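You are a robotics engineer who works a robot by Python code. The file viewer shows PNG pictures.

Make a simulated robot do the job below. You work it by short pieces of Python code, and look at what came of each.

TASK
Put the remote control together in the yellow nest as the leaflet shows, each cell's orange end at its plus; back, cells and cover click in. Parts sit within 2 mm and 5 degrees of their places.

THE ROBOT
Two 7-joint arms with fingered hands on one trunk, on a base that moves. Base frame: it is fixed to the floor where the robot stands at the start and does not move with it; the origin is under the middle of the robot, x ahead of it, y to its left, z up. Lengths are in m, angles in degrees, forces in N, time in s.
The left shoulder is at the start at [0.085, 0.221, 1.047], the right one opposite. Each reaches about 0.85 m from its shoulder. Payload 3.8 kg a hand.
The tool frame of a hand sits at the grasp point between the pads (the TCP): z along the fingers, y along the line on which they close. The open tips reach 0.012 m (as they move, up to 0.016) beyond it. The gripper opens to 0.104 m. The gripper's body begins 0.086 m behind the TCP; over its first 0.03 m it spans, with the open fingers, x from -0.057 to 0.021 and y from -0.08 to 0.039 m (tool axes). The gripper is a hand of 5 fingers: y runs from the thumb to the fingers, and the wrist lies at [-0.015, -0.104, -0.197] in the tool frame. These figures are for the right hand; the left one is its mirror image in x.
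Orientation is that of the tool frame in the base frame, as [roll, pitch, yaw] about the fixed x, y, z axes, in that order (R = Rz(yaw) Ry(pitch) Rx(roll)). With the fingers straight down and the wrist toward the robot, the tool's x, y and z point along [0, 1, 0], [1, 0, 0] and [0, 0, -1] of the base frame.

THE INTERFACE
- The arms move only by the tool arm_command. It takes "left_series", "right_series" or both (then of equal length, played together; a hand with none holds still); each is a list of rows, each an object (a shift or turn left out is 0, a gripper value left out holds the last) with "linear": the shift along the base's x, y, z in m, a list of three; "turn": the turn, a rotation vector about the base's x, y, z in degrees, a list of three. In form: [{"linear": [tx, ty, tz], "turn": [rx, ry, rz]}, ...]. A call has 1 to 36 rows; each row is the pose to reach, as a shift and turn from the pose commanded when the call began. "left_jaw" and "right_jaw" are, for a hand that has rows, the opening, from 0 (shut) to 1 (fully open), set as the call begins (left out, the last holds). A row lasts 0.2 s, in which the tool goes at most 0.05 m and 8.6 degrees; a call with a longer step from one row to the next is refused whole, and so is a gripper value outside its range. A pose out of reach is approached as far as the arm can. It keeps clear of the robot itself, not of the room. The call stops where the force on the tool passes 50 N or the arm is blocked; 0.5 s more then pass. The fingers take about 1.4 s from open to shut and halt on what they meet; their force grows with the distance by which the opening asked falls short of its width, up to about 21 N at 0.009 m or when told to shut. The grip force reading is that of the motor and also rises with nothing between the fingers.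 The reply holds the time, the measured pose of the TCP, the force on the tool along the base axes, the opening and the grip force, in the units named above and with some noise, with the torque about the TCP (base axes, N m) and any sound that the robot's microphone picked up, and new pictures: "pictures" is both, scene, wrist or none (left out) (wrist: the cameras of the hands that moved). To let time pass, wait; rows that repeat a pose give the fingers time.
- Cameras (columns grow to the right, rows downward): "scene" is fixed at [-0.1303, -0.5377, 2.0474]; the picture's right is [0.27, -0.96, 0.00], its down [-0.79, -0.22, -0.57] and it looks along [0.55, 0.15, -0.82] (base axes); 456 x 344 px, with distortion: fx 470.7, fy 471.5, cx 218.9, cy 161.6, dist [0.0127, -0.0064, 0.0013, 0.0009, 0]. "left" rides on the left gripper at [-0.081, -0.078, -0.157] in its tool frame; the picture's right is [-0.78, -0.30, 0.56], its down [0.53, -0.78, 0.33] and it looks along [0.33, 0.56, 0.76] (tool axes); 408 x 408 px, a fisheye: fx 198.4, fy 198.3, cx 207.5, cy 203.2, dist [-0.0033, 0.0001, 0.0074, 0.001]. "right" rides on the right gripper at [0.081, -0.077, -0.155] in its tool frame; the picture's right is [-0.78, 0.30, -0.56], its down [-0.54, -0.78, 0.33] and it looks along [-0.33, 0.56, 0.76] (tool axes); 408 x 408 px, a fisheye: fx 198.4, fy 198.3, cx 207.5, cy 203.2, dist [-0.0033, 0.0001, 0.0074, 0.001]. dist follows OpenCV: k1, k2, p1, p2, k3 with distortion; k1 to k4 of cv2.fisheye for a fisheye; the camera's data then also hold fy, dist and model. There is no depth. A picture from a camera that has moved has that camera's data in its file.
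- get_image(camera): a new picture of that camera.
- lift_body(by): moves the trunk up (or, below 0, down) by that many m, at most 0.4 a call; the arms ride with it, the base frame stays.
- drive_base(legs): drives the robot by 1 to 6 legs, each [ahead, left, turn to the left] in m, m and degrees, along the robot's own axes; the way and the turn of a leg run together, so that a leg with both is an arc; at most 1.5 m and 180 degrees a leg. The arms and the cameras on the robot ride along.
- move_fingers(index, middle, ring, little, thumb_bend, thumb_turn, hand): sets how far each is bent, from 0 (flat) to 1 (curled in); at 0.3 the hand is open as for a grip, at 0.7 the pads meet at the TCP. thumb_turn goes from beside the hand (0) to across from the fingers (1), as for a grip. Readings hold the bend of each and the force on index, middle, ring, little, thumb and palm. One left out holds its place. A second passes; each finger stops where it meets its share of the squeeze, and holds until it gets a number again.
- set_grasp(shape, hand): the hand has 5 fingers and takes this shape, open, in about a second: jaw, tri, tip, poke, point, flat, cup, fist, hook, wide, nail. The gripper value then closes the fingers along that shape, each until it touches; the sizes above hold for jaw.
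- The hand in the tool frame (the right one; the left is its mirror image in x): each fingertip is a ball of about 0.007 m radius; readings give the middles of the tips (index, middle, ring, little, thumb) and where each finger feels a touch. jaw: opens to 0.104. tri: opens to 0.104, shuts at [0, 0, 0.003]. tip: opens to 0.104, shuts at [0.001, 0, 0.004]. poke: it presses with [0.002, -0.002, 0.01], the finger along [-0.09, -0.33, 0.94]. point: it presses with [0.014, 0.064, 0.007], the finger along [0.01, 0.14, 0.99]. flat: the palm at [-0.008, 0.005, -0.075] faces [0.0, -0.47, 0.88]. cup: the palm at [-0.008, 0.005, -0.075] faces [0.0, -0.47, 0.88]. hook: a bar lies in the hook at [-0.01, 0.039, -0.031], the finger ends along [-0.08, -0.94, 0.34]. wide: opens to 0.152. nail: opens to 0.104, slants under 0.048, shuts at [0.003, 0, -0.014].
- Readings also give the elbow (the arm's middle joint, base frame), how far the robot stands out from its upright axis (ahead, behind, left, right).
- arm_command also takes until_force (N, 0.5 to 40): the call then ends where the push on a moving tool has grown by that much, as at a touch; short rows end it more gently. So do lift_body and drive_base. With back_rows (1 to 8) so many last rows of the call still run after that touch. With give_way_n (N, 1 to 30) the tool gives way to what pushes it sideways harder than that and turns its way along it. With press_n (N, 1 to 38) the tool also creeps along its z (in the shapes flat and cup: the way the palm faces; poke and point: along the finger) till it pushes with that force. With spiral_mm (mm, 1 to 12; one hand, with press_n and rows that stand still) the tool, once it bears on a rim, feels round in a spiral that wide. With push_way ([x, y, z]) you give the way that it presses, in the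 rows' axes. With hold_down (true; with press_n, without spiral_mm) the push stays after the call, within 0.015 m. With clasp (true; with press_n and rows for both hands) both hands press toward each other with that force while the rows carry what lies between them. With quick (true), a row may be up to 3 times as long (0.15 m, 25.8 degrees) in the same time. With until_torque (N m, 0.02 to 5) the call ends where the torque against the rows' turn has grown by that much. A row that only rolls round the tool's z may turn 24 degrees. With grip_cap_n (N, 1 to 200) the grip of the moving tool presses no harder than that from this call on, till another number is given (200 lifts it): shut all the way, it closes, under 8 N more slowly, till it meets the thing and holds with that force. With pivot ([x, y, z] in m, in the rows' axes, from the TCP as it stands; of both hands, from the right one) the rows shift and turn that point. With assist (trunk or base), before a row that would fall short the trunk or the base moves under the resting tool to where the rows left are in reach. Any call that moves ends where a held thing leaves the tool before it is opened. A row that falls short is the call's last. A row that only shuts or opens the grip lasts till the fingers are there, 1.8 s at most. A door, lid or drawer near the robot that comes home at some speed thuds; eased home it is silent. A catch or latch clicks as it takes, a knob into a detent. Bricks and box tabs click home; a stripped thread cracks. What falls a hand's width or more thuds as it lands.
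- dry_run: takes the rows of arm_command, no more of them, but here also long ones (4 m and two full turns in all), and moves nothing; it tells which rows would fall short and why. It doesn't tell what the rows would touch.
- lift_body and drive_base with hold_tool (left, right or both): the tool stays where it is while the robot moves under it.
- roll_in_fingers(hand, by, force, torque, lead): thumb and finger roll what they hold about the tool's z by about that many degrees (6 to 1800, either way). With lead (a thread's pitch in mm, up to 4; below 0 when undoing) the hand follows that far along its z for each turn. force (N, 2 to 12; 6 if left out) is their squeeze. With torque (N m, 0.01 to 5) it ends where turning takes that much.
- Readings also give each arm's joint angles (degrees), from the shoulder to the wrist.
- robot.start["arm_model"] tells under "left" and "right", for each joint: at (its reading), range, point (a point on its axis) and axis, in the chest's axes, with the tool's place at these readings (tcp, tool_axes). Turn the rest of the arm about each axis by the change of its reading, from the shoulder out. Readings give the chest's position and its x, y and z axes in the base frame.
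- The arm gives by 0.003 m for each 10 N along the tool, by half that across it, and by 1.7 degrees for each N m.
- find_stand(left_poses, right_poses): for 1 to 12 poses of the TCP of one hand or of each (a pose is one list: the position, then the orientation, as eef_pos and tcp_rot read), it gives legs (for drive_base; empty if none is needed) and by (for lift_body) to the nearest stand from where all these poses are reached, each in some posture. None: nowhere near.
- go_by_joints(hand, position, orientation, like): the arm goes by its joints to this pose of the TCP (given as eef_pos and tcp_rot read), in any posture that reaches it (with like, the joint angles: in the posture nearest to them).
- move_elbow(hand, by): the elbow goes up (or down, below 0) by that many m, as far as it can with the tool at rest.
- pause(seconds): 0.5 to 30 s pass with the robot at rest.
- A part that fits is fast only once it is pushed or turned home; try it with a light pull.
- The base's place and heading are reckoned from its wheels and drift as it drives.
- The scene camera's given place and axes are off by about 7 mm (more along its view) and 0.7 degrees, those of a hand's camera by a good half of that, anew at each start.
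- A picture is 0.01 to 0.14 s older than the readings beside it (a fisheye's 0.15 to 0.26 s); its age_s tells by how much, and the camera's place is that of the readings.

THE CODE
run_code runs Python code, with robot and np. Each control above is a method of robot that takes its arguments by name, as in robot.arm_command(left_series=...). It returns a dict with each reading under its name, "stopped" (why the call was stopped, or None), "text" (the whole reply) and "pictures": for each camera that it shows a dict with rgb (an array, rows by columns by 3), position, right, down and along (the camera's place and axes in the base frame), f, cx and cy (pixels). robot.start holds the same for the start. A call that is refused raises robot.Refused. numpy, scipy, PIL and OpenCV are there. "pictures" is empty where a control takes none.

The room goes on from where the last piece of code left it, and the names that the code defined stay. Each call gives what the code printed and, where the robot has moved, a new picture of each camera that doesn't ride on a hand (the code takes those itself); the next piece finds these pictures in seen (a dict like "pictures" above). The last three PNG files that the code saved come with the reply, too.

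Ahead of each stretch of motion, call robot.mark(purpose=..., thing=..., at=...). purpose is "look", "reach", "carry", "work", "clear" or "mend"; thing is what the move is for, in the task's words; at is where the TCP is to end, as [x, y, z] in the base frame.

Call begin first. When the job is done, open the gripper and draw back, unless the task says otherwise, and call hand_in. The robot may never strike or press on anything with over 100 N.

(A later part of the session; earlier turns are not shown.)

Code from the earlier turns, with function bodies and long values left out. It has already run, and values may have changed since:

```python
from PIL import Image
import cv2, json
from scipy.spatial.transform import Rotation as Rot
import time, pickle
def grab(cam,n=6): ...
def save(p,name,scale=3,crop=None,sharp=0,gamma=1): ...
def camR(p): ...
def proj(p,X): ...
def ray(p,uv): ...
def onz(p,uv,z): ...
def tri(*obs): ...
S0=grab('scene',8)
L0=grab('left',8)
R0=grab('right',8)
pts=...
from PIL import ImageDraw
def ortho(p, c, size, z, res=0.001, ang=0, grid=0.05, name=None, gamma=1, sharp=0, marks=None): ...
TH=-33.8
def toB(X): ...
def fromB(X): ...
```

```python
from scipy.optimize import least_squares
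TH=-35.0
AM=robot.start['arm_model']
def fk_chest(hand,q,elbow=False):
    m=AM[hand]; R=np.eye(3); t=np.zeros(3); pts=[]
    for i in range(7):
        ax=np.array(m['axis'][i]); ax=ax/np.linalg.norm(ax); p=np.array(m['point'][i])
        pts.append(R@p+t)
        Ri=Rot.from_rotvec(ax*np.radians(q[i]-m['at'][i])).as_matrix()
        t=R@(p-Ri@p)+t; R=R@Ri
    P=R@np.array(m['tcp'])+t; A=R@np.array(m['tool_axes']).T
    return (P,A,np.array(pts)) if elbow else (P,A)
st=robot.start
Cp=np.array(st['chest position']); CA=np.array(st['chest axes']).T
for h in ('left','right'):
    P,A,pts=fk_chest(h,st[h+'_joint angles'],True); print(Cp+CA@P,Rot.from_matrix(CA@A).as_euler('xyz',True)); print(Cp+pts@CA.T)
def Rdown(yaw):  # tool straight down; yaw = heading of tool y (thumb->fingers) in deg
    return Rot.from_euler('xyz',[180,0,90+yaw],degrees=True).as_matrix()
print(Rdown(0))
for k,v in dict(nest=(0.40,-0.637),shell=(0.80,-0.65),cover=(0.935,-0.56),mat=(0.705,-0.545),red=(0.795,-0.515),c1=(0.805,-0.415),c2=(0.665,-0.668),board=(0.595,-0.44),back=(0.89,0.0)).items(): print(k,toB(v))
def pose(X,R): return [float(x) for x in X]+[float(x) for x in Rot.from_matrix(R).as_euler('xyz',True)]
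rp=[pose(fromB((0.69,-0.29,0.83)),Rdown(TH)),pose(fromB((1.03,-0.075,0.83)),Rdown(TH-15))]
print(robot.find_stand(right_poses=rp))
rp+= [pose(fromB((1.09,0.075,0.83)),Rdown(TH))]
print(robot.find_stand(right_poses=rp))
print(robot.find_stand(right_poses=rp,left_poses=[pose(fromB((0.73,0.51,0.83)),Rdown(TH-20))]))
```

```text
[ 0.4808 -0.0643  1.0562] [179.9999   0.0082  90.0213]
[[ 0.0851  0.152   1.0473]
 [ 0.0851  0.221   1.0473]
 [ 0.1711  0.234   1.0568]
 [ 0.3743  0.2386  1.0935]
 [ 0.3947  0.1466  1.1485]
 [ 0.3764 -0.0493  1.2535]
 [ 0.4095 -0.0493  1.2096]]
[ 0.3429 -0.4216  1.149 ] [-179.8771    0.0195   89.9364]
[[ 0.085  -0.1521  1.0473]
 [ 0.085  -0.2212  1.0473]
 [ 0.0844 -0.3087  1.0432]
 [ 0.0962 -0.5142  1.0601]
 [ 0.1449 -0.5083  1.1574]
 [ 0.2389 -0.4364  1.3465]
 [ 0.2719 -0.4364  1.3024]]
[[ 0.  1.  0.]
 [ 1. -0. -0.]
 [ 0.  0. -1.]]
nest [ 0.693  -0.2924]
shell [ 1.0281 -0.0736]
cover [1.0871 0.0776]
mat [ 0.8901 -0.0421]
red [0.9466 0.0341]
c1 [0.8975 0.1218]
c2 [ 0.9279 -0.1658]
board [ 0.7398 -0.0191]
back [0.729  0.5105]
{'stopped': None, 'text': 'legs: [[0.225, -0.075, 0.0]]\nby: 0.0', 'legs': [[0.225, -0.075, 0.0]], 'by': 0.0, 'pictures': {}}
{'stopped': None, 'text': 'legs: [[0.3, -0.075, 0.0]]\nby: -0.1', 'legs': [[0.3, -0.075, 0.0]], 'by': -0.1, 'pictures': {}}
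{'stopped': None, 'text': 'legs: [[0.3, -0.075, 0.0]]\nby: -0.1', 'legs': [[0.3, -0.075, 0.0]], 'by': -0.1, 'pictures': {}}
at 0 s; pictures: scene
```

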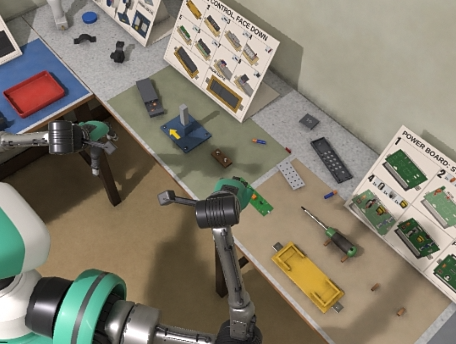

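```python
def chest_at(d,l,h,dz=0):
    Rz=Rot.from_euler('z',TH+h,degrees=True).as_matrix()
    return np.array([*fromB((d,l)),0])+Rz@(Cp+[0,0,dz]),Rz@CA
def ik(hand,P,R,chest,q0,wm=0.0):
    C,A=chest; Pc=A.T@(P-C); Rc=A.T@R; rg=np.array(AM[hand]['range'],float)
    mid=rg.mean(1); half=(rg[:,1]-rg[:,0])/2
    def f(q):
        p,a=fk_chest(hand,q)
        return np.r_[(p-Pc)*1000,Rot.from_matrix(a@Rc.T).as_rotvec()*200,0.3*((q-mid)/half)**4]
    r=least_squares(f,np.clip(q0,rg[:,0]+1,rg[:,1]-1),bounds=(rg[:,0],rg[:,1]),max_nfev=60)
    e=np.linalg.norm(r.fun[:6]); return r.x,e,np.min(np.minimum(r.x-rg[:,0],rg[:,1]-r.x))
seeds={'right':[[30,40,40,90,90,-90,20],[60,20,20,60,90,-60,0],[10,70,70,100,90,-100,20]],'left':[[30,40,-40,90,-90,90,-20],[111,8,-61,99,60,-115,76],[60,20,-20,60,90,-60,0]]}
def best(hand,P,R,chest):
    out=[ik(hand,P,R,chest,np.array(s,float)) for s in seeds[hand]]
    ok=[o for o in out if o[1]<1]
    return max(ok,key=lambda o:o[2]) if ok else min(out,key=lambda o:o[1])
t=time.time()
ch=chest_at(0.33,-0.05,0,0.0)
for hand,name,B in [('right','nest',(0.693,-0.292,0.84)),('right','shell',(1.028,-0.074,0.83)),('right','cover',(1.087,0.078,0.83)),('left','cover',(1.087,0.078,0.83)),('left','back',(0.729,0.51,0.83)),('left','nest',(0.693,-0.292,0.84))]:
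    s=''
    for yaw in range(-120,181,30):
        q,e,m=best(hand,fromB(B),Rdown(TH+yaw),ch)
        s+=' %d:%s'%(yaw,('%.0f'%m if e<1 else 'x'))
    print(hand,name,s)
print(time.time()-t)
```

```text
right nest  -120:x -90:4 -60:x -30:x 0:x 30:x 60:3 90:14 120:23 150:13 180:x
right shell  -120:x -90:x -60:10 -30:19 0:41 30:38 60:37 90:x 120:x 150:x 180:x
right cover  -120:x -90:x -60:x -30:x 0:x 30:x 60:x 90:x 120:x 150:x 180:x
left cover  -120:x -90:x -60:x -30:43 0:44 30:36 60:x 90:x 120:x 150:x 180:x
left back  -120:10 -90:23 -60:38 -30:36 0:29 30:26 60:23 90:28 120:23 150:6 180:0
left nest  -120:18 -90:23 -60:21 -30:13 0:2 30:x 60:x 90:x 120:x 150:x 180:x
14.945143222808838
at 0 s; pictures: none, as the robot has not moved
```

```python
def _rot(ax,a):
    K=np.array([[0,-ax[2],ax[1]],[ax[2],0,-ax[0]],[-ax[1],ax[0],0]]); return np.eye(3)+np.sin(a)*K+(1-np.cos(a))*K@K
MM={h:(np.array(AM[h]['axis'])/np.linalg.norm(AM[h]['axis'],axis=1)[:,None],np.array(AM[h]['point']),np.array(AM[h]['at']),np.array(AM[h]['tcp']),np.array(AM[h]['tool_axes']).T,np.array(AM[h]['range'],float)) for h in AM}
def fkJ(hand,q):
    ax,pt,at,tcp,TA,rg=MM[hand]; R=np.eye(3); t=np.zeros(3); W=[];Q=[]
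    for i in range(7):
        W.append(R@ax[i]); Q.append(R@pt[i]+t); Ri=_rot(ax[i],np.radians(q[i]-at[i])); t=R@(pt[i]-Ri@pt[i])+t; R=R@Ri
    P=R@tcp+t; W=np.array(W); Q=np.array(Q)
    return P,R@TA,np.vstack([np.cross(W,P-Q).T,W.T*0.2])*np.pi/180,Q
def ik(hand,P,R,chest,q0,it=40):
    C,A=chest; Pc=A.T@(P-C); Rc=A.T@R; rg=MM[hand][5]; mid=rg.mean(1); half=(rg[:,1]-rg[:,0])/2; q=np.array(q0,float)
    for k in range(it):
        p,a,J,_=fkJ(hand,q); e=np.r_[Pc-p,0.2*cv2.Rodrigues(Rc@a.T)[0].ravel()]
        Jp=J.T@np.linalg.inv(J@J.T+np.eye(6)*1e-8)
        m=np.minimum(q-rg[:,0],rg[:,1]-q); g=-np.sign(q-mid)*np.exp(-(m-m.min())/6)*(6 if k<it-6 else 0)
        dq=Jp@e+(np.eye(7)-Jp@J)@g; dq*=min(1,20/(np.abs(dq).max()+1e-9)); q=np.clip(q+dq,rg[:,0]-15,rg[:,1]+15)
    p,a,J,_=fkJ(hand,q); e=np.linalg.norm(np.r_[Pc-p,0.2*cv2.Rodrigues(Rc@a.T)[0].ravel()])
    return q,e*1000,np.min(np.minimum(q-rg[:,0],rg[:,1]-q))
seed={'right':[50,40,50,90,70,-90,30],'left':[50,40,-50,90,70,-90,30]}
def marg(hand,B,yaw,ch):
    q,e,m=ik(hand,fromB(B),Rdown(TH+yaw),ch,seed[hand]); return m if e<1 else -99
T=[('right',(0.693,-0.292,0.84),0),('right',(0.693,-0.292,0.92),0),('right',(0.693,-0.292,0.84),90),('right',(1.028,-0.074,0.83),-15),('right',(1.087,0.078,0.83),0),('right',(0.8975,0.122,0.83),35),('right',(0.74,-0.02,0.83),0),('left',(1.087,0.078,0.83),0),('left',(0.729,0.51,0.83),163),('left',(0.693,-0.292,0.85),0),('left',(0.693,-0.292,0.85),-180),('left',(0.729,0.51,0.83),-17)]
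print([ (t[0][0],t[2]) for t in T])
for d in (0.25,0.3,0.35):
  for l in (-0.1,0.0,0.1,0.2):
    for h in (0,-20):
      for dz in (0,0.1):
        ch=chest_at(d,l,h,dz); print(d,l,h,dz,[int(marg(*t,ch)) for t in T])
```

```text
[('r', 0), ('r', 0), ('r', 90), ('r', -15), ('r', 0), ('r', 35), ('r', 0), ('l', 0), ('l', 163), ('l', 0), ('l', -180), ('l', -17)]
0.25 -0.1 0 0 [0, 2, 28, -99, -99, 0, 5, -99, -9, 14, -99, 42]
0.25 -0.1 0 0.1 [5, 1, 31, -99, -99, -8, 17, -99, 2, 15, -99, 31]
0.25 -0.1 -20 0 [18, 19, 35, -99, -99, -99, 8, 52, -99, 12, 17, 22]
0.25 -0.1 -20 0.1 [21, 18, 38, -99, -99, -99, 8, 46, -99, 10, 23, 26]
0.25 0.0 0 0 [3, 5, 31, 23, -99, 25, 8, -99, -12, -7, -99, 44]
0.25 0.0 0 0.1 [8, 3, 39, 15, -99, 22, 19, -99, -4, -6, -99, 49]
0.25 0.0 -20 0 [19, 20, 26, -99, -99, -99, 20, 49, -99, 16, -2, 14]
0.25 0.0 -20 0.1 [23, 19, 31, -99, -99, -99, 26, 43, -99, 17, -99, 21]
0.25 0.1 0 0 [13, 15, 24, 40, -99, 45, 13, -99, -13, -99, -99, 27]
0.25 0.1 0 0.1 [17, 13, 32, 34, -99, 40, 17, -99, -9, -99, -99, 32]
0.25 0.1 -20 0 [26, 28, 16, -99, -99, 5, 23, 35, -4, -2, -99, 10]
0.25 0.1 -20 0.1 [30, 27, 22, -99, -99, 1, 30, 23, -4, -3, -99, 17]
0.25 0.2 0 0 [28, 29, 12, 46, -99, 54, 10, -99, -99, -99, -99, 16]
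0.25 0.2 0 0.1 [32, 28, 19, 38, -99, 57, 15, -99, -99, -99, -99, 20]
0.25 0.2 -20 0 [40, 41, 5, -99, -99, 21, 28, -99, -8, -99, -99, 7]
0.25 0.2 -20 0.1 [43, 40, 11, -99, -99, 18, 32, -99, 4, -99, -99, 12]
0.3 -0.1 0 0 [-9, -6, 17, 17, -99, 10, -1, 41, -11, 13, 0, 42]
0.3 -0.1 0 0.1 [-3, -8, 21, 12, -99, 7, 15, 32, 0, 13, -1, 31]
0.3 -0.1 -20 0 [7, 9, 34, -99, -99, -99, 11, 51, -99, 6, 23, 14]
0.3 -0.1 -20 0.1 [11, 7, 38, -99, -99, -99, 10, 62, -99, 3, 30, 19]
0.3 0.0 0 0 [-5, -3, 25, 37, -99, 31, 1, 27, -13, -7, -99, 35]
0.3 0.0 0 0.1 [0, -5, 28, 33, -99, 28, 17, 11, -3, -6, -99, 40]
0.3 0.0 -20 0 [8, 10, 27, -99, -99, -3, 10, 48, -99, 11, 12, 5]
0.3 0.0 -20 0.1 [13, 9, 32, -99, -99, -6, 20, 58, -99, 10, 9, 13]
0.3 0.1 0 0 [5, 7, 22, 35, -99, 50, 3, -99, -99, -99, -99, 19]
0.3 0.1 0 0.1 [9, 5, 35, 48, -99, 48, 8, -99, -14, -99, -99, 23]
0.3 0.1 -20 0 [17, 18, 18, 0, -99, 16, 16, 47, -3, -3, -99, 0]
0.3 0.1 -20 0.1 [20, 17, 24, -99, -99, 13, 24, 54, -2, -4, -99, 13]
0.3 0.2 0 0 [21, 22, 13, 39, 32, 43, 0, -99, -99, -99, -99, 6]
0.3 0.2 0 0.1 [25, 21, 27, 52, 26, 47, 5, -99, -99, -99, -99, 11]
0.3 0.2 -20 0 [30, 32, 7, 14, -99, 31, 17, 36, 11, -99, -99, 0]
0.3 0.2 -20 0.1 [34, 31, 14, -99, -99, 29, 21, 31, 12, -99, -99, 5]
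0.35 -0.1 0 0 [-99, -99, 6, 28, -99, 14, -8, 54, -11, 10, 6, 33]
0.35 -0.1 0 0.1 [-12, -99, 11, 24, -99, 13, 15, 52, 2, 5, 5, 37]
0.35 -0.1 -20 0 [-2, 0, 23, -99, -99, -99, 2, 48, -99, 2, 29, 7]
0.35 -0.1 -20 0.1 [2, -2, 26, -99, -99, -99, 10, 57, -99, -4, 35, 12]
0.35 0.0 0 0 [-14, -12, 15, 24, 7, 36, -5, 42, -13, -9, -99, 25]
0.35 0.0 0 0.1 [-8, -14, 19, 36, -99, 33, 10, 39, -1, -7, -99, 32]
0.35 0.0 -20 0 [-1, 0, 28, 7, -99, 4, 2, 44, -99, 5, 15, -3]
0.35 0.0 -20 0.1 [3, 0, 33, 3, -99, 3, 18, 53, -99, 3, 14, 5]
0.35 0.1 0 0 [-1, 0, 18, 28, 30, 38, -6, 24, -99, -99, -99, 11]
0.35 0.1 0 0.1 [3, -1, 30, 37, 27, 42, 0, 20, -99, -99, -99, 16]
0.35 0.1 -20 0 [8, 9, 19, 22, -99, 22, 10, 42, -3, -6, -99, -9]
0.35 0.1 -20 0.1 [12, 8, 26, 19, -99, 21, 15, 50, -1, -6, -99, 8]
0.35 0.2 0 0 [15, 17, 9, 35, 48, 30, -9, -99, -99, -99, -99, -2]
0.35 0.2 0 0.1 [19, 15, 22, 42, 43, 35, -3, -99, -99, -99, -99, 3]
0.35 0.2 -20 0 [22, 24, 9, 34, -99, 40, 6, 42, 13, -99, -99, -99]
0.35 0.2 -20 0.1 [26, 23, 16, 30, -99, 36, 11, 43, 16, -99, -99, 0]
at 0 s; pictures: none, as the robot has not moved
```

```python
N=(0.693,-0.292)
T=[('left',(*N,0.84),0),('left',(*N,0.93),0),('left',(0.693,-0.235,0.85),0),('left',(0.693,-0.37,0.84),-90),('left',(*N,0.85),-180),('left',(0.729,0.51,0.83),-17),('left',(0.729,0.51,0.93),-17),('left',(1.028,-0.074,0.83),-17),('left',(1.087,0.078,0.83),0),('left',(0.89,-0.04,0.83),-10),('left',(0.8975,0.122,0.83),35),('left',(0.928,-0.166,0.83),-96),('left',(0.74,-0.02,0.83),0),('left',(0.74,-0.02,0.92),0),('right',(*N,0.84),0),('right',(0.928,-0.166,0.83),84)]
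res=[]
for d in (0.2,0.24,0.28):
  for l in (-0.15,-0.1,-0.05,0.0):
    for h in (-5,-12,-20,-28):
        ch=chest_at(d,l,h,0); m=[int(marg(*t,ch)) for t in T]; res.append((min(m[:14]),d,l,h,m))
for r in sorted(res,reverse=True)[:14]: print(r)
ch=chest_at(0.24,-0.1,-20,0)
for t in T: 
    q,e,m=ik(t[0],fromB(t[1]),Rdown(TH+t[2]),ch,seed[t[0]]); print(t,q.round(),round(e,1),toB(ch[0]+ch[1]@fkJ(t[0],q)[3][3]))
```

```text
(7, 0.24, -0.1, -12, [18, 21, 17, 32, 10, 35, 35, 50, 28, 41, 24, 34, 7, 9, 13, -99])
(6, 0.2, -0.05, -28, [14, 15, 13, 47, 10, 17, 16, 56, 37, 39, 23, 39, 6, 7, 37, -99])
(5, 0.28, -0.1, -5, [17, 20, 16, 22, 8, 38, 38, 44, 40, 38, 22, 33, 5, 7, -1, 37])
(5, 0.24, -0.05, -20, [15, 17, 13, 35, 11, 19, 19, 55, 47, 37, 19, 43, 5, 6, 20, -99])
(4, 0.28, 0.0, -20, [13, 15, 11, 24, 9, 8, 8, 52, 50, 32, 12, 48, 4, 6, 12, -99])
(4, 0.28, -0.05, -12, [15, 18, 14, 22, 8, 23, 23, 51, 53, 35, 17, 40, 4, 6, 4, 22])
(4, 0.24, 0.0, -28, [12, 13, 10, 37, 12, 5, 4, 53, 51, 34, 16, 45, 4, 5, 29, -99])
(4, 0.24, -0.15, -12, [17, 21, 16, 42, 14, 41, 38, 57, 26, 38, 28, 37, 4, 6, 14, -99])
(2, 0.28, -0.15, -5, [16, 23, 15, 32, 16, 42, 39, 52, 40, 35, 26, 41, 2, 3, 0, 28])
(2, 0.2, 0.0, -28, [16, 16, 14, 36, 2, 12, 11, 49, 34, 40, 19, 26, 10, 12, 38, -99])
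(2, 0.2, -0.1, -28, [13, 13, 11, 48, 13, 23, 23, 56, 36, 36, 29, 38, 2, 4, 34, -99])
(1, 0.2, -0.15, -28, [11, 11, 10, 39, 13, 33, 31, 56, 31, 35, 40, 36, 1, 3, 32, -99])
(0, 0.28, -0.1, -12, [13, 19, 12, 33, 17, 27, 28, 55, 54, 31, 21, 45, 0, 1, 4, 15])
(0, 0.24, -0.1, -20, [13, 16, 12, 45, 15, 24, 25, 56, 47, 33, 24, 41, 0, 2, 20, -99])
('left', (0.693, -0.292, 0.84), 0) [ 106.   18.  -92.  110.   55. -101.  110.] 0.0 [0.686  0.0373 1.0504]
('left', (0.693, -0.292, 0.93), 0) [125.  17. -94. 108.  73. -98. 108.] 0.0 [0.6707 0.0416 1.1421]
('left', (0.693, -0.235, 0.85), 0) [ 106.   29.  -91.  122.   56. -103.  109.] 0.0 [0.6885 0.0938 1.0524]
('left', (0.693, -0.37, 0.84), -90) [ 99.  23. -84.  95.  83. -57.   2.] 0.0 [0.6872 0.0627 1.0195]
('left', (0.693, -0.292, 0.85), -180) [ 106.   10.  -91.   64.  127.  -99. -103.] 0.0 [0.6782 0.     1.0494]
('left', (0.729, 0.51, 0.83), -17) [ 99. 122. -92.  73. 126. -60. -56.] 0.0 [0.363  0.3699 1.0605]
('left', (0.729, 0.51, 0.93), -17) [ 96. 122. -74.  71. 119. -73. -49.] 0.0 [0.3664 0.3692 1.0758]
('left', (1.028, -0.074, 0.83), -17) [ 97.  44. -80.  68.  65. -59.  31.] 0.0 [0.6722 0.1726 1.0206]
('left', (1.087, 0.078, 0.83), 0) [ 89.  45. -60.  50.  55. -62.  23.] 0.0 [0.6663 0.181  0.9998]
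('left', (0.89, -0.04, 0.83), -10) [ 76.  64. -59. 110.  50. -75.  54.] 0.0 [0.6119 0.2672 0.9866]
('left', (0.8975, 0.122, 0.83), 35) [ 71.  76. -56. 109.  46. -90.  84.] 0.0 [0.573  0.309  1.0086]
('left', (0.928, -0.166, 0.83), -96) [ 96.  34. -76.  55. 111. -73. -60.] 0.0 [0.6836 0.1242 1.0151]
('left', (0.74, -0.02, 0.83), 0) [ 49.  74. -37. 143.  44. -93.  78.] 0.0 [0.5598 0.3118 0.9784]
('left', (0.74, -0.02, 0.92), 0) [  71.   72.  -38.  141.   60. -103.   75.] 0.0 [0.5829 0.3006 1.0063]
('right', (0.693, -0.292, 0.84), 0) [ 71.  35. -59. 124.  41. -91.  51.] 0.0 [ 0.4003 -0.5499  0.919 ]
('right', (0.928, -0.166, 0.83), 84) [ 98. -24. -37.   7.  66. -80. -78.] 69.7 [ 0.5349 -0.2974  1.0395]
at 0 s; pictures: none, as the robot has not moved
```

```python
goal=fromB((0.23,-0.085)); th=np.radians(TH-14)
V=np.array([[np.sin(th),-(1-np.cos(th))],[1-np.cos(th),np.sin(th)]])/th
leg=np.linalg.solve(V,goal); print(goal,leg)
robot.mark(purpose='reach',thing='stand at the bench before the yellow nest',at=[*map(float,goal+Rot.from_euler('z',th).as_matrix()[:2,:2]@np.array([0.481,-0.064])),1.055])
r=robot.drive_base(legs=[[float(leg[0]),float(leg[1]),float(np.degrees(th))]])
print(r['text']); last=r
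S1=grab('scene',6); L1=grab('left',6); R1=grab('right',6)
save(L1,'a.png',2.5); save(R1,'b.png',2.5)
```

```text
[ 0.1397 -0.2016] [ 0.2172 -0.1294]
time: 2.9
left_eef_pos: [0.3976, -0.6139, 1.0554]
left_tcp_rot: [-180.0, -0.1, 39.6]
left_wrist_force: [0.3, 0.0, -0.2]
left_ft_torque: [-0.04, 0.03, 0.03]
left_gripper_width: 0.1035
left_grasp_force: 0.2
left_shape: jaw
left_bend: [0.3, 0.3, 0.3, 0.3, 0.3, 0.97]
left_finger forces: [0.0, 0.0, 0.1, 0.0, 0.0, 0.0]
left_fingertips: [[-0.0063, 0.0577, 0.0028], [0.0119, 0.0591, 0.0054], [0.0272, 0.0596, 0.0002], [0.043, 0.0574, -0.019], [0.0004, -0.0597, 0.0013]]
left_joint angles: [111.4, 8.5, -61.1, 99.2, 60.7, -115.2, 76.1]
left_elbow: [0.5643, -0.3426, 1.0929]
right_eef_pos: [0.035, -0.7354, 1.1484]
right_tcp_rot: [-179.9, 0.0, 39.6]
right_wrist_force: [0.8, 0.2, 0.1]
right_ft_torque: [0.03, -0.01, -0.04]
right_gripper_width: 0.104
right_grasp_force: 0.1
right_shape: jaw
right_bend: [0.3, 0.3, 0.3, 0.3, 0.3, 0.97]
right_finger forces: [0.0, 0.1, 0.1, 0.1, 0.0, 0.0]
right_fingertips: [[0.0053, 0.0574, 0.0028], [-0.0111, 0.0588, 0.0042], [-0.0283, 0.059, 0.0001], [-0.0437, 0.0561, -0.019], [0.0004, -0.0591, 0.0024]]
right_joint angles: [6.2, 87.3, 72.3, 111.5, 98.3, -115.1, 20.9]
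right_elbow: [-0.1957, -0.6041, 1.0584]
trunk travel left (down, up): [-0.137, 0.319]
robot x, y, heading: [0.1408, -0.2029, -50.2]
stands out: [0.557, 0.364, 0.361, 0.575]
chest position: [0.1696, -0.2389, 1.0574]
chest axes: [[0.6148, -0.7437, -0.2626], [0.7708, 0.6371, 0.0], [0.1673, -0.2024, 0.9649]]
at 3 s; pictures: scene, a.png, b.png
```

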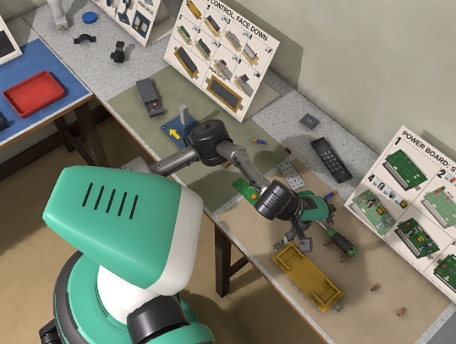

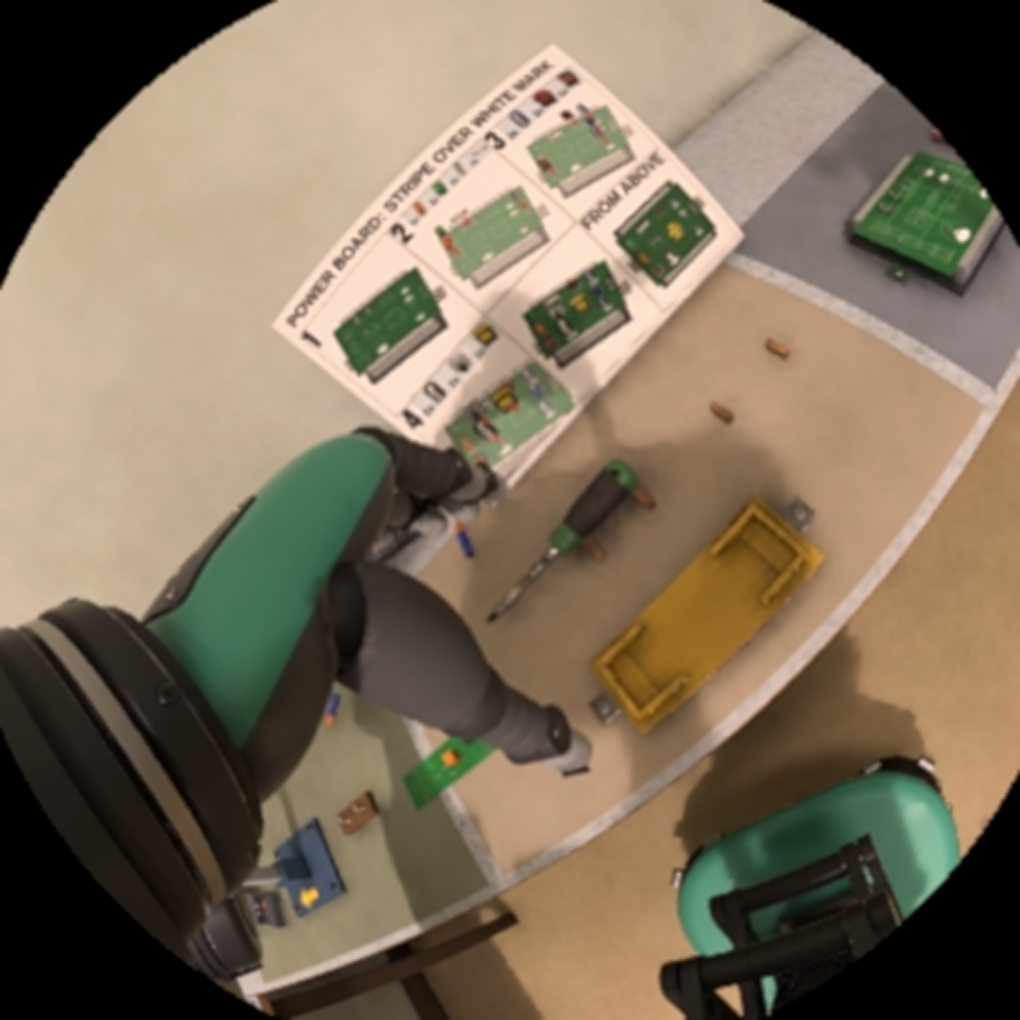

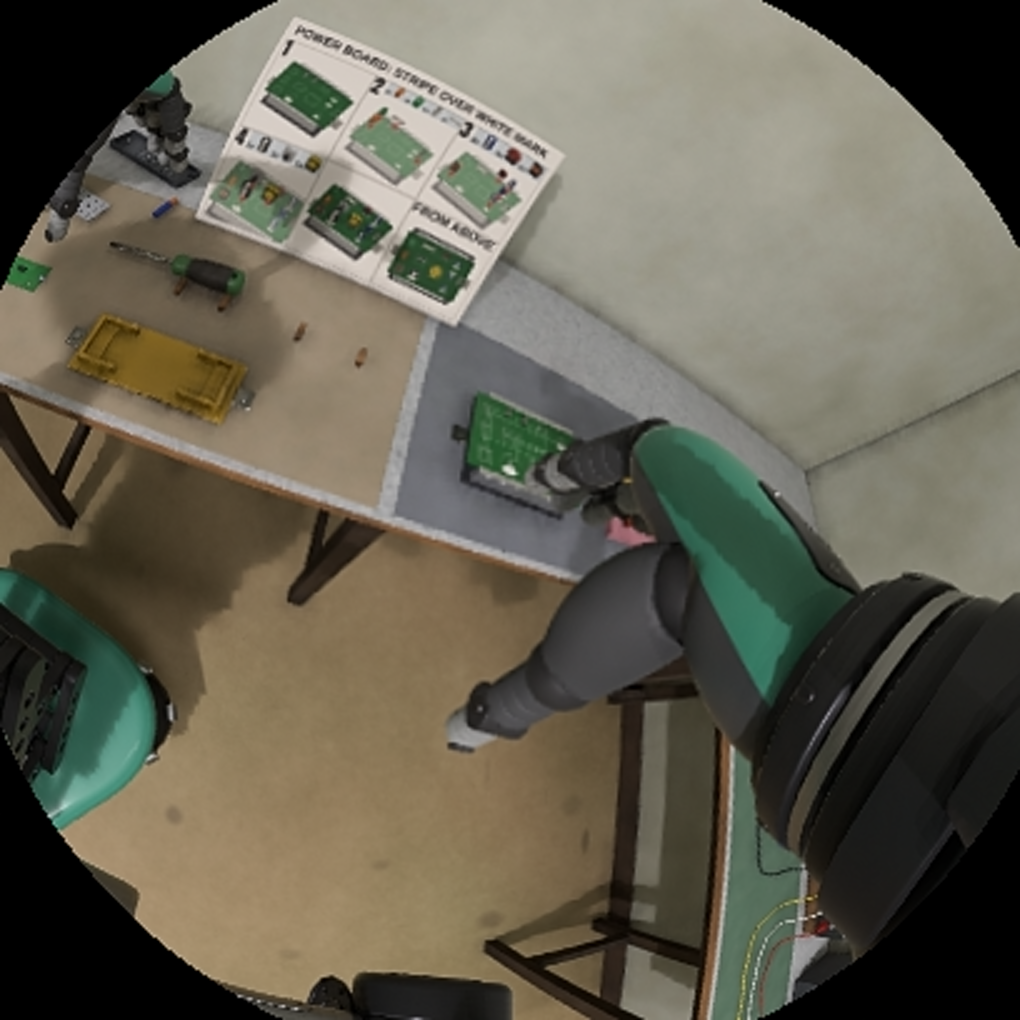

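```python
c={}
c['BL']=tri((S0,(492/3,178/3)),(L0,(452/2.5,306/2.5)),(R0,(358/2.5,149/2.5)))
c['BR']=tri((S0,(722/3,367/3)),(L0,(719/2.5,229/2.5)),(R0,(462/2.5,308/2.5)))
c['TR']=tri((S0,(840/3,127/3)),(L0,(627/2.5,-2/2.5)),(R0,(625/2.5,201/2.5)))
c['TL']=tri((L0,(368/2.5,143/2.5)),(R0,(490/2.5,52/2.5)))
for k,v in c.items(): print(k,v[0],toB(v[0]),v[1])
print('post',toB(tri((S0,(550/3,318/3)),(L0,(588/2.5,263/2.5)),(R0,(373/2.5,207/2.5)))[0]))
print('PB TL',toB(tri((S0,(1208/3,376/3)),(L1,(272/2.5,326/2.5)),(R1,(296/2.5,17/2.5)))[0]))
print('PB BL',toB(tri((S0,(1033/3,616/3)),(R1,(196/2.5,218/2.5)))[0]))
nc=fromB((0.693,-0.292))
ortho(L1,nc,(0.3,0.16),0.83,0.00025,ang=TH,grid=0.02,name='a.png',gamma=0.7,sharp=0.5);
ortho(R1,nc,(0.3,0.16),0.83,0.00025,ang=TH,grid=0.02,name='b.png',gamma=0.7,sharp=0.5);
ortho(S0,nc,(0.3,0.16),0.83,0.00025,ang=TH,grid=0.02,name='c.png',gamma=1,sharp=0.5);
```

```text
BL [1.1122 0.0177 0.804 ] [0.9009 0.6524 0.804 ] [array([1.7, 0.3]), array([-0.1,  0.6]), array([-0.6, -0.9])]
BR [ 0.8647 -0.3426  0.8228] [0.9049 0.2154 0.8228] [array([1.6, 2.3]), array([-1.3, -1.6]), array([-1.3, -1.1])]
TR [ 0.9917 -0.4239  1.0793] [1.0555 0.2216 1.0793] [array([1.7, 2.7]), array([-1.5,  0.5]), array([ 0.4, -1.6])]
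TL [ 1.2501 -0.0678  1.0708] [1.0629 0.6615 1.0708] [array([0.8, 0.4]), array([ 0.3, -0.7])]
post [0.7446 0.3099 0.9395]
PB TL [ 1.0899 -0.2215  1.0774]
PB BL [ 0.9651 -0.2094  0.7823]
at 3 s; pictures: a.png, b.png, c.png
```

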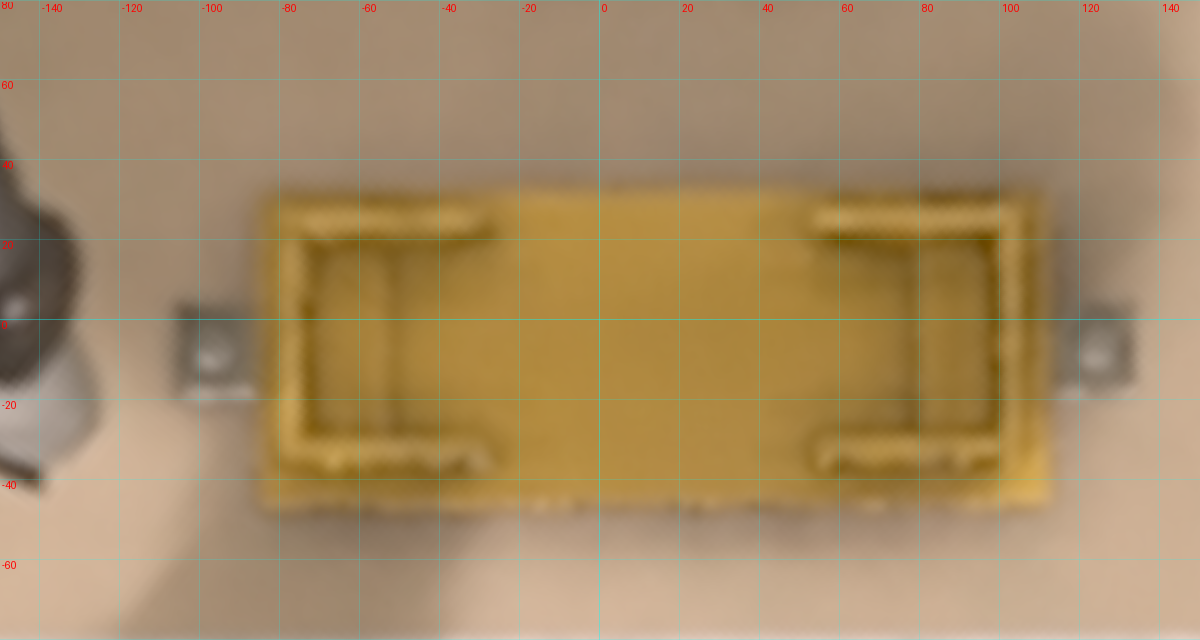

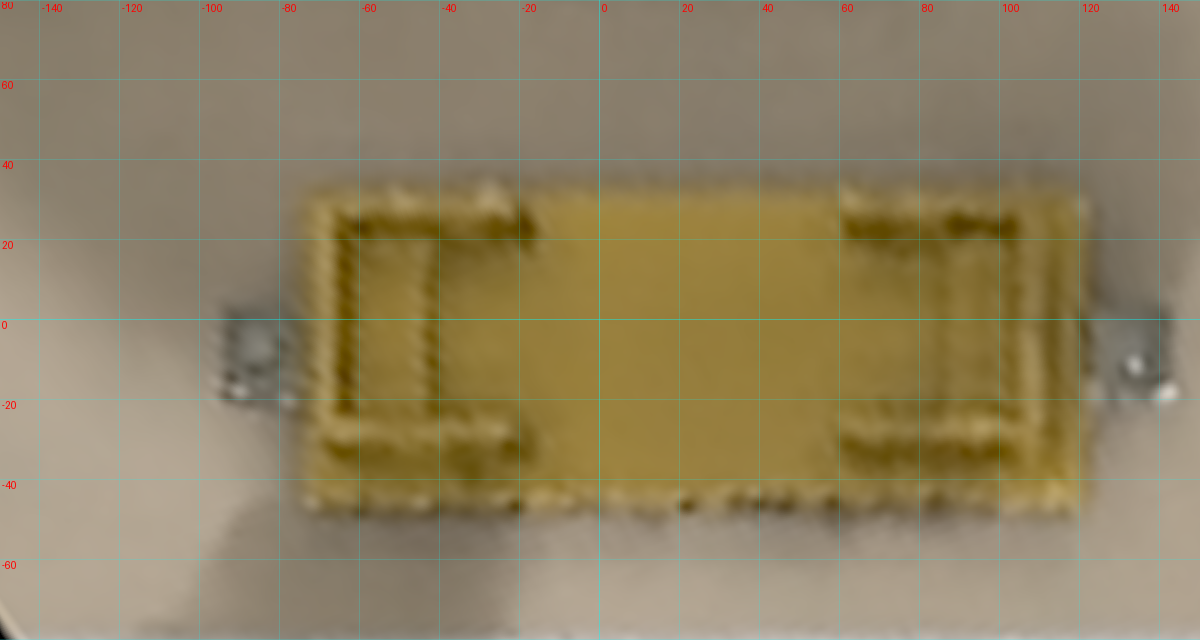

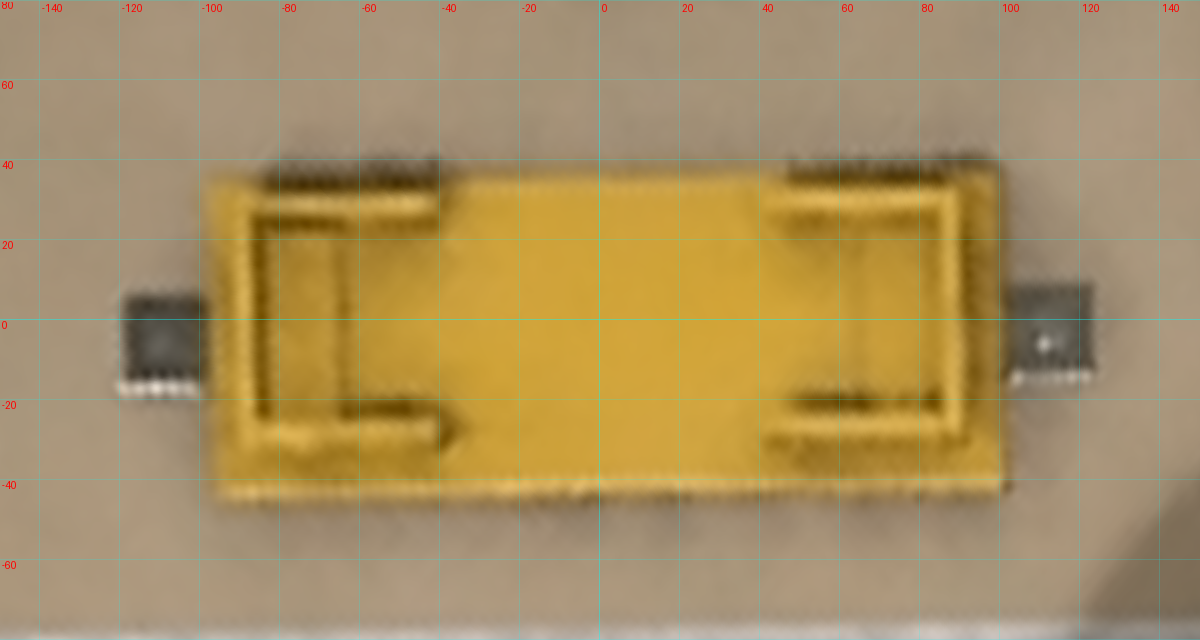

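```python
from matplotlib.path import Path as MPath
```

```text
Traceback (most recent call last):
  File "code12", line 2, in <module>
    from matplotlib.path import Path as MPath
ModuleNotFoundError: No module named 'matplotlib'
at 3 s; pictures: none, as the robot has not moved
```

```python
def getpose(r,hand='left'):
    return np.array(r[hand+'_eef_pos']),Rot.from_euler('xyz',r[hand+'_tcp_rot'],degrees=True).as_matrix()
def chest_of(r): return np.array(r['chest position']),np.array(r['chest axes']).T
P,R=getpose(last)
CAMT={'left':(R.T@(L1['position']-P),camR(L1)@R)}
P2,R2=getpose(last,'right'); CAMT['right']=(R2.T@(R1['position']-P2),camR(R1)@R2)
print(CAMT)
def vcam(P,R,hand='left'):
    t,A=CAMT[hand]; p={k:v for k,v in (L1 if hand=='left' else R1).items() if k!='rgb'}
    p['position']=P+R@t; M=A@R.T; p['right'],p['down'],p['along']=M; return p
poly=np.array([(0,630),(100,600),(150,612),(250,495),(300,455),(365,425),(420,440),(490,462),(512,490),(480,520),(420,540),(390,560),(420,580),(480,660),(520,700),(595,735),(595,775),(520,770),(420,720),(335,685),(290,775),(260,810),(262,990),(200,1020),(0,1020)])/2.5
free=np.zeros((408,408),'uint8'); cv2.circle(free,(207,203),228,1,-1); cv2.fillPoly(free,[poly.astype('int32')],0); free[0]=free[-1]=0; free[:,0]=free[:,-1]=0
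freeD=cv2.distanceTransform(free,cv2.DIST_L2,3)
BL,BR,TR=np.array([0.903,0.655,0.82]),np.array([0.903,0.215,0.82]),np.array([1.058,0.215,1.078])
def leaf(u,v): return fromB(BL+(BR-BL)*u+(TR-BR)*v)
nrm=np.cross(BR-BL,TR-BR); nrm/=np.linalg.norm(nrm); print(nrm)
keyp=np.array([leaf(u,v) for u,v in [(0.37,0.72),(0.62,0.72),(0.87,0.72),(0.37,0.45),(0.62,0.45),(0.87,0.45),(0.75,0.15),(0.95,0.85),(0.95,0.57),(0.12,0.45),(0.12,0.72)]])
wt=np.array([1,1,2,1,2,2,1,1,1,.5,.3])
handpts=np.array([[0,0.066,0.01],[0.045,0.066,-0.01],[0,-0.066,0.01],[0.057,0.07,-0.06],[-0.02,0.07,-0.06],[0,0,0]])
ch=chest_of(last); rng=np.random.default_rng(0); out=[]
for i in range(60000):
    B=np.array([rng.uniform(0.7,0.95),rng.uniform(0.25,0.6),rng.uniform(0.9,1.1)])
    yaw,pit,rol=rng.uniform(-30,50),rng.uniform(0,45),rng.uniform(-30,30)
    R=Rot.from_euler('z',TH+yaw,degrees=True).as_matrix()@Rot.from_euler('xy',[rol,-pit],degrees=True).as_matrix()@Rdown(0)
    P=fromB(B); H=np.array([toB(P+R@h) for h in handpts])
    if ((H-BL)@nrm).min()<0.04 or H[:,2].min()<0.88: continue
    if (np.hypot(H[:,0]-0.745,H[:,1]-0.31)+np.maximum(H[:,2]-0.94,0)).min()<0.07: continue
    p=vcam(P,R); uv=proj(p,keyp)
    if uv.min()<0 or uv.max()>407: continue
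    if freeD[uv[:,1].astype(int),uv[:,0].astype(int)].min()<18: continue
    d=keyp-p['position']; dist=np.linalg.norm(d,axis=1); cosv=np.abs(d@fromB(nrm))/dist
    out.append(((wt*np.log(np.sqrt(cosv)/dist)).sum()/wt.sum(),B,yaw,pit,rol,R))
out.sort(key=lambda o:-o[0])
for o in out[:10]:
    q,e,m=ik('left',fromB(o[1]),o[5],ch,seed['left']); print(round(1000/198/np.exp(o[0]),2),o[1],np.round(o[2:5]),round(e,1),round(m),toB(vcam(fromB(o[1]),o[5])['position']))
```

```text
{'left': (array([-0.0821, -0.078 , -0.1579]), array([[-0.7772, -0.2955,  0.5553],
       [ 0.5336, -0.7774,  0.3329],
       [ 0.3334,  0.555 ,  0.762 ]])), 'right': (array([ 0.0784, -0.0764, -0.1564]), array([[-0.7757,  0.2957, -0.5576],
       [-0.5353, -0.7764,  0.3328],
       [-0.3345,  0.5566,  0.7605]]))}
[-0.8572  0.      0.515 ]
1.36 [0.9212 0.3843 1.0174] [24. 43. 25.] 0.0 37 [0.8572 0.2028 1.0447]
1.38 [0.922  0.3762 1.0127] [34. 43. 27.] 0.0 24 [0.8962 0.1848 1.0351]
1.45 [0.8579 0.3673 0.9151] [ 49.  17. -26.] 0.0 28 [0.7769 0.2694 1.0622]
1.46 [0.8599 0.4033 0.9473] [ 40.   1. -27.] 0.0 35 [0.7996 0.3511 1.1246]
1.5 [0.9272 0.4319 1.0741] [ 6. 10. 30.] 0.0 32 [0.8506 0.2733 1.1562]
1.52 [0.8507 0.3013 0.9346] [ 47.   0. -11.] 0.0 35 [0.8356 0.2084 1.1047]
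1.52 [0.8765 0.4038 1.0187] [ 8. 40. 26.] 0.0 28 [0.7692 0.2448 1.0499]
1.54 [0.8566 0.4031 1.0251] [17. 43. 28.] 0.0 23 [0.7771 0.227  1.0459]
1.54 [0.8583 0.3619 1.0015] [46. 34. 14.] 0.0 16 [0.8464 0.1796 1.0677]
1.54 [0.8744 0.4221 1.0476] [11. 37. 22.] 0.0 32 [0.7713 0.2635 1.0918]
at 3 s; pictures: none, as the robot has not moved
```

```python
from scipy.interpolate import PchipInterpolator
from scipy.spatial.transform import Slerp
CAMT['left']=(np.array([-0.081,-0.078,-0.157]),CAMT['left'][1])
def RB(yaw,pit=0,rol=0): return Rot.from_euler('z',TH+yaw,degrees=True).as_matrix()@Rot.from_euler('xy',[rol,-pit],degrees=True).as_matrix()@Rdown(0)
CMD={h:getpose(last,h) for h in ('left','right')}
def plan(start,wps,v=0.04,w=7.0,nmin=1,ease=True):
    Ps=np.array([start[0]]+[p for p,_ in wps]); Rs=Rot.from_matrix([start[1]]+[r for _,r in wps])
    seg=np.array([max(np.linalg.norm(Ps[i+1]-Ps[i])/v,np.degrees((Rs[i+1]*Rs[i].inv()).magnitude())/w,1e-3) for i in range(len(wps))])
    s=np.r_[0,np.cumsum(seg)]
    f=PchipInterpolator(s,Ps) if len(wps)>1 else (lambda x: Ps[0]+(Ps[1]-Ps[0])*(np.asarray(x)/s[-1])[...,None])
    sl=Slerp(s,Rs); n=max(nmin,int(np.ceil(s[-1]+(1.5 if ease and s[-1]>2 else 0))))
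    while True:
        vel=np.ones(n)
        if ease and n>=4: vel[0]=0.5; vel[-1]=0.35; vel[-2]=0.75
        u=np.clip(np.cumsum(vel)/vel.sum()*s[-1],0,s[-1])
        PP=np.vstack([Ps[0],f(u)]); RR=Rot.concatenate([Rs[0],sl(u)])
        if np.linalg.norm(np.diff(PP,axis=0),axis=1).max()<0.049 and np.degrees((RR[1:]*RR[:-1].inv()).magnitude()).max()<8.4: break
        n+=1
    rows=[{'linear':[float(x) for x in PP[i]-Ps[0]],'turn':[float(x) for x in (RR[i]*Rs[0].inv()).as_rotvec(degrees=True)]} for i in range(1,n+1)]
    return rows
def show(r,hand='left',extra=()):
    P,R=getpose(r,hand); e=Rot.from_matrix(Rot.from_euler('z',-TH,degrees=True).as_matrix()@R@Rdown(0).T).as_euler('xyz',True)
    print('t',r.get('time'),hand,'B',toB(P),'rol/pit/yaw',np.round([e[0],-e[1],e[2]],1),'F',r[hand+'_wrist_force'],'w',r[hand+'_gripper_width'],'gf',r[hand+'_grasp_force'],'ff',r[hand+'_finger forces'],'q',r[hand+'_joint angles'],'elb',toB(r[hand+'_elbow']),'stopped:',r['stopped'])
    known=('time','left_','right_','trunk travel','robot x','stands out','chest ')
    for ln in r['text'].split('\n'):
        if not ln.startswith(known) or 'touch' in ln or any(x in ln for x in extra): print('   >>',ln)
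def move(wps,hand='left',v=0.04,w=7.0,nmin=1,hold=0,jaw=None,ease=True,dry=False,quiet=False,**kw):
    global last
    rows=plan(CMD[hand],wps,v,w,nmin,ease); rows+= [rows[-1]]*hold
    a={hand+'_series':rows}
    if dry: print(len(rows),robot.dry_run(**a)['text']); return
    if jaw is not None: a[hand+'_jaw']=float(jaw)
    r=robot.arm_command(**a,**kw); last=r
    CMD[hand]=(np.array(wps[-1][0]),wps[-1][1]) if r['stopped'] is None and 'press_n' not in kw else getpose(r,hand)
    if not quiet: show(r,hand)
    return r
def mark(purpose,thing,P): robot.mark(purpose=purpose,thing=thing,at=[round(float(x),4) for x in P])
def campose(p,hand='left'):
    t,A=CAMT[hand]; R=camR(p).T@A; return p['position']-R@t,R
ps=[robot.get_image(camera='left')['pictures']['left'] for _ in range(4)]
for p in ps: print(p['position'],p['along'])
print(campose(L1),CMD['left'])
wl=[(fromB((0.80,0.10,1.04)),RB(15,0,-12)),(fromB((0.85,0.33,1.01)),RB(34,1,-24)),(fromB((0.86,0.40,0.955)),RB(40,1,-27))]
move(wl,dry=True)
```

```text
[ 0.2844 -0.6063  1.2132] [ 0.6117 -0.2143 -0.7614]
[ 0.2844 -0.6063  1.2132] [ 0.6117 -0.2143 -0.7614]
[ 0.2844 -0.6063  1.2132] [ 0.6117 -0.2143 -0.7614]
[ 0.2844 -0.6063  1.2132] [ 0.6117 -0.2143 -0.7614]
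(array([ 0.3967, -0.6146,  1.0564]), array([[ 0.7704,  0.6373,  0.0014],
       [ 0.6374, -0.7704,  0.0012],
       [ 0.0017,  0.    , -0.9999]])) (array([ 0.3976, -0.6139,  1.0554]), array([[ 0.7705,  0.6374,  0.0013],
       [ 0.6374, -0.7705,  0.0011],
       [ 0.0017, -0.    , -1.    ]]))
20 every row is in reach
left fingertips at the last pose, as now bent (base frame): [[0.992, -0.168, 0.956], [0.992, -0.153, 0.948], [0.991, -0.136, 0.943], [0.986, -0.115, 0.954], [0.875, -0.172, 0.952]]
at 3 s; pictures: scene
```

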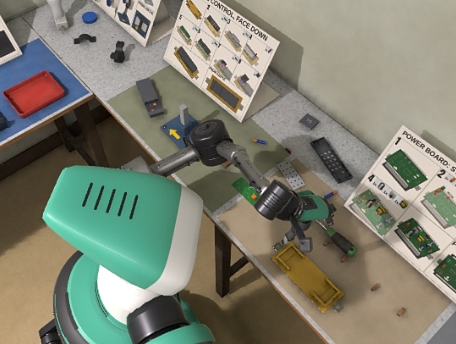

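```python
mark('look','the leaflet',wl[-1][0])
r=move(wl)
L2=grab('left',8); R2=grab('right',2); S2=grab('scene',4)
print(campose(L2)[0],getpose(r)[0],CMD['left'][0])
save(L2,'a.png',3,sharp=0.5)
def planeview(p,O,U,V,w,h,name,sharp=1.0,gamma=1):
    a,b=np.meshgrid(np.linspace(0,1,w),np.linspace(0,1,h)); X=O+a[...,None]*U+b[...,None]*V
    uv=proj(p,X).astype('float32'); im=cv2.remap(p['rgb'].astype('float32'),uv[...,0],uv[...,1],cv2.INTER_LANCZOS4)
    sc=np.linalg.norm(uv[h//2,w//2+1]-uv[h//2,w//2])
    im=im+sharp*(im-cv2.GaussianBlur(im,(0,0),1.0/sc)); im=255*(np.clip(im,0,255)/255)**gamma
    Image.fromarray(im.astype('uint8')).save(name)
planeview(L2,leaf(-0.03,1.02),leaf(1.03,1.02)-leaf(-0.03,1.02),leaf(-0.03,-0.03)-leaf(-0.03,1.02),1500,1020,'b.png')
```

```text
t 8.0 left B [0.8576 0.3983 0.9563] rol/pit/yaw [-26.8   1.   39.9] F [0.4, -0.4, 0.3] w 0.1035 gf 0.1 ff [0.1, 0.0, 0.1, 0.0, 0.0, 0.0] q [108.9, 107.7, -80.2, 95.8, 79.5, -59.0, 54.0] elb [0.3898 0.3992 1.0465] stopped: None
   >> left joints allow a turn about the tool's z of: [110.0, -120.0]
[ 0.9324 -0.1637  0.9566] [ 0.931  -0.1656  0.9563] [ 0.9339 -0.1656  0.955 ]
at 8 s; pictures: scene, a.png, b.png
```

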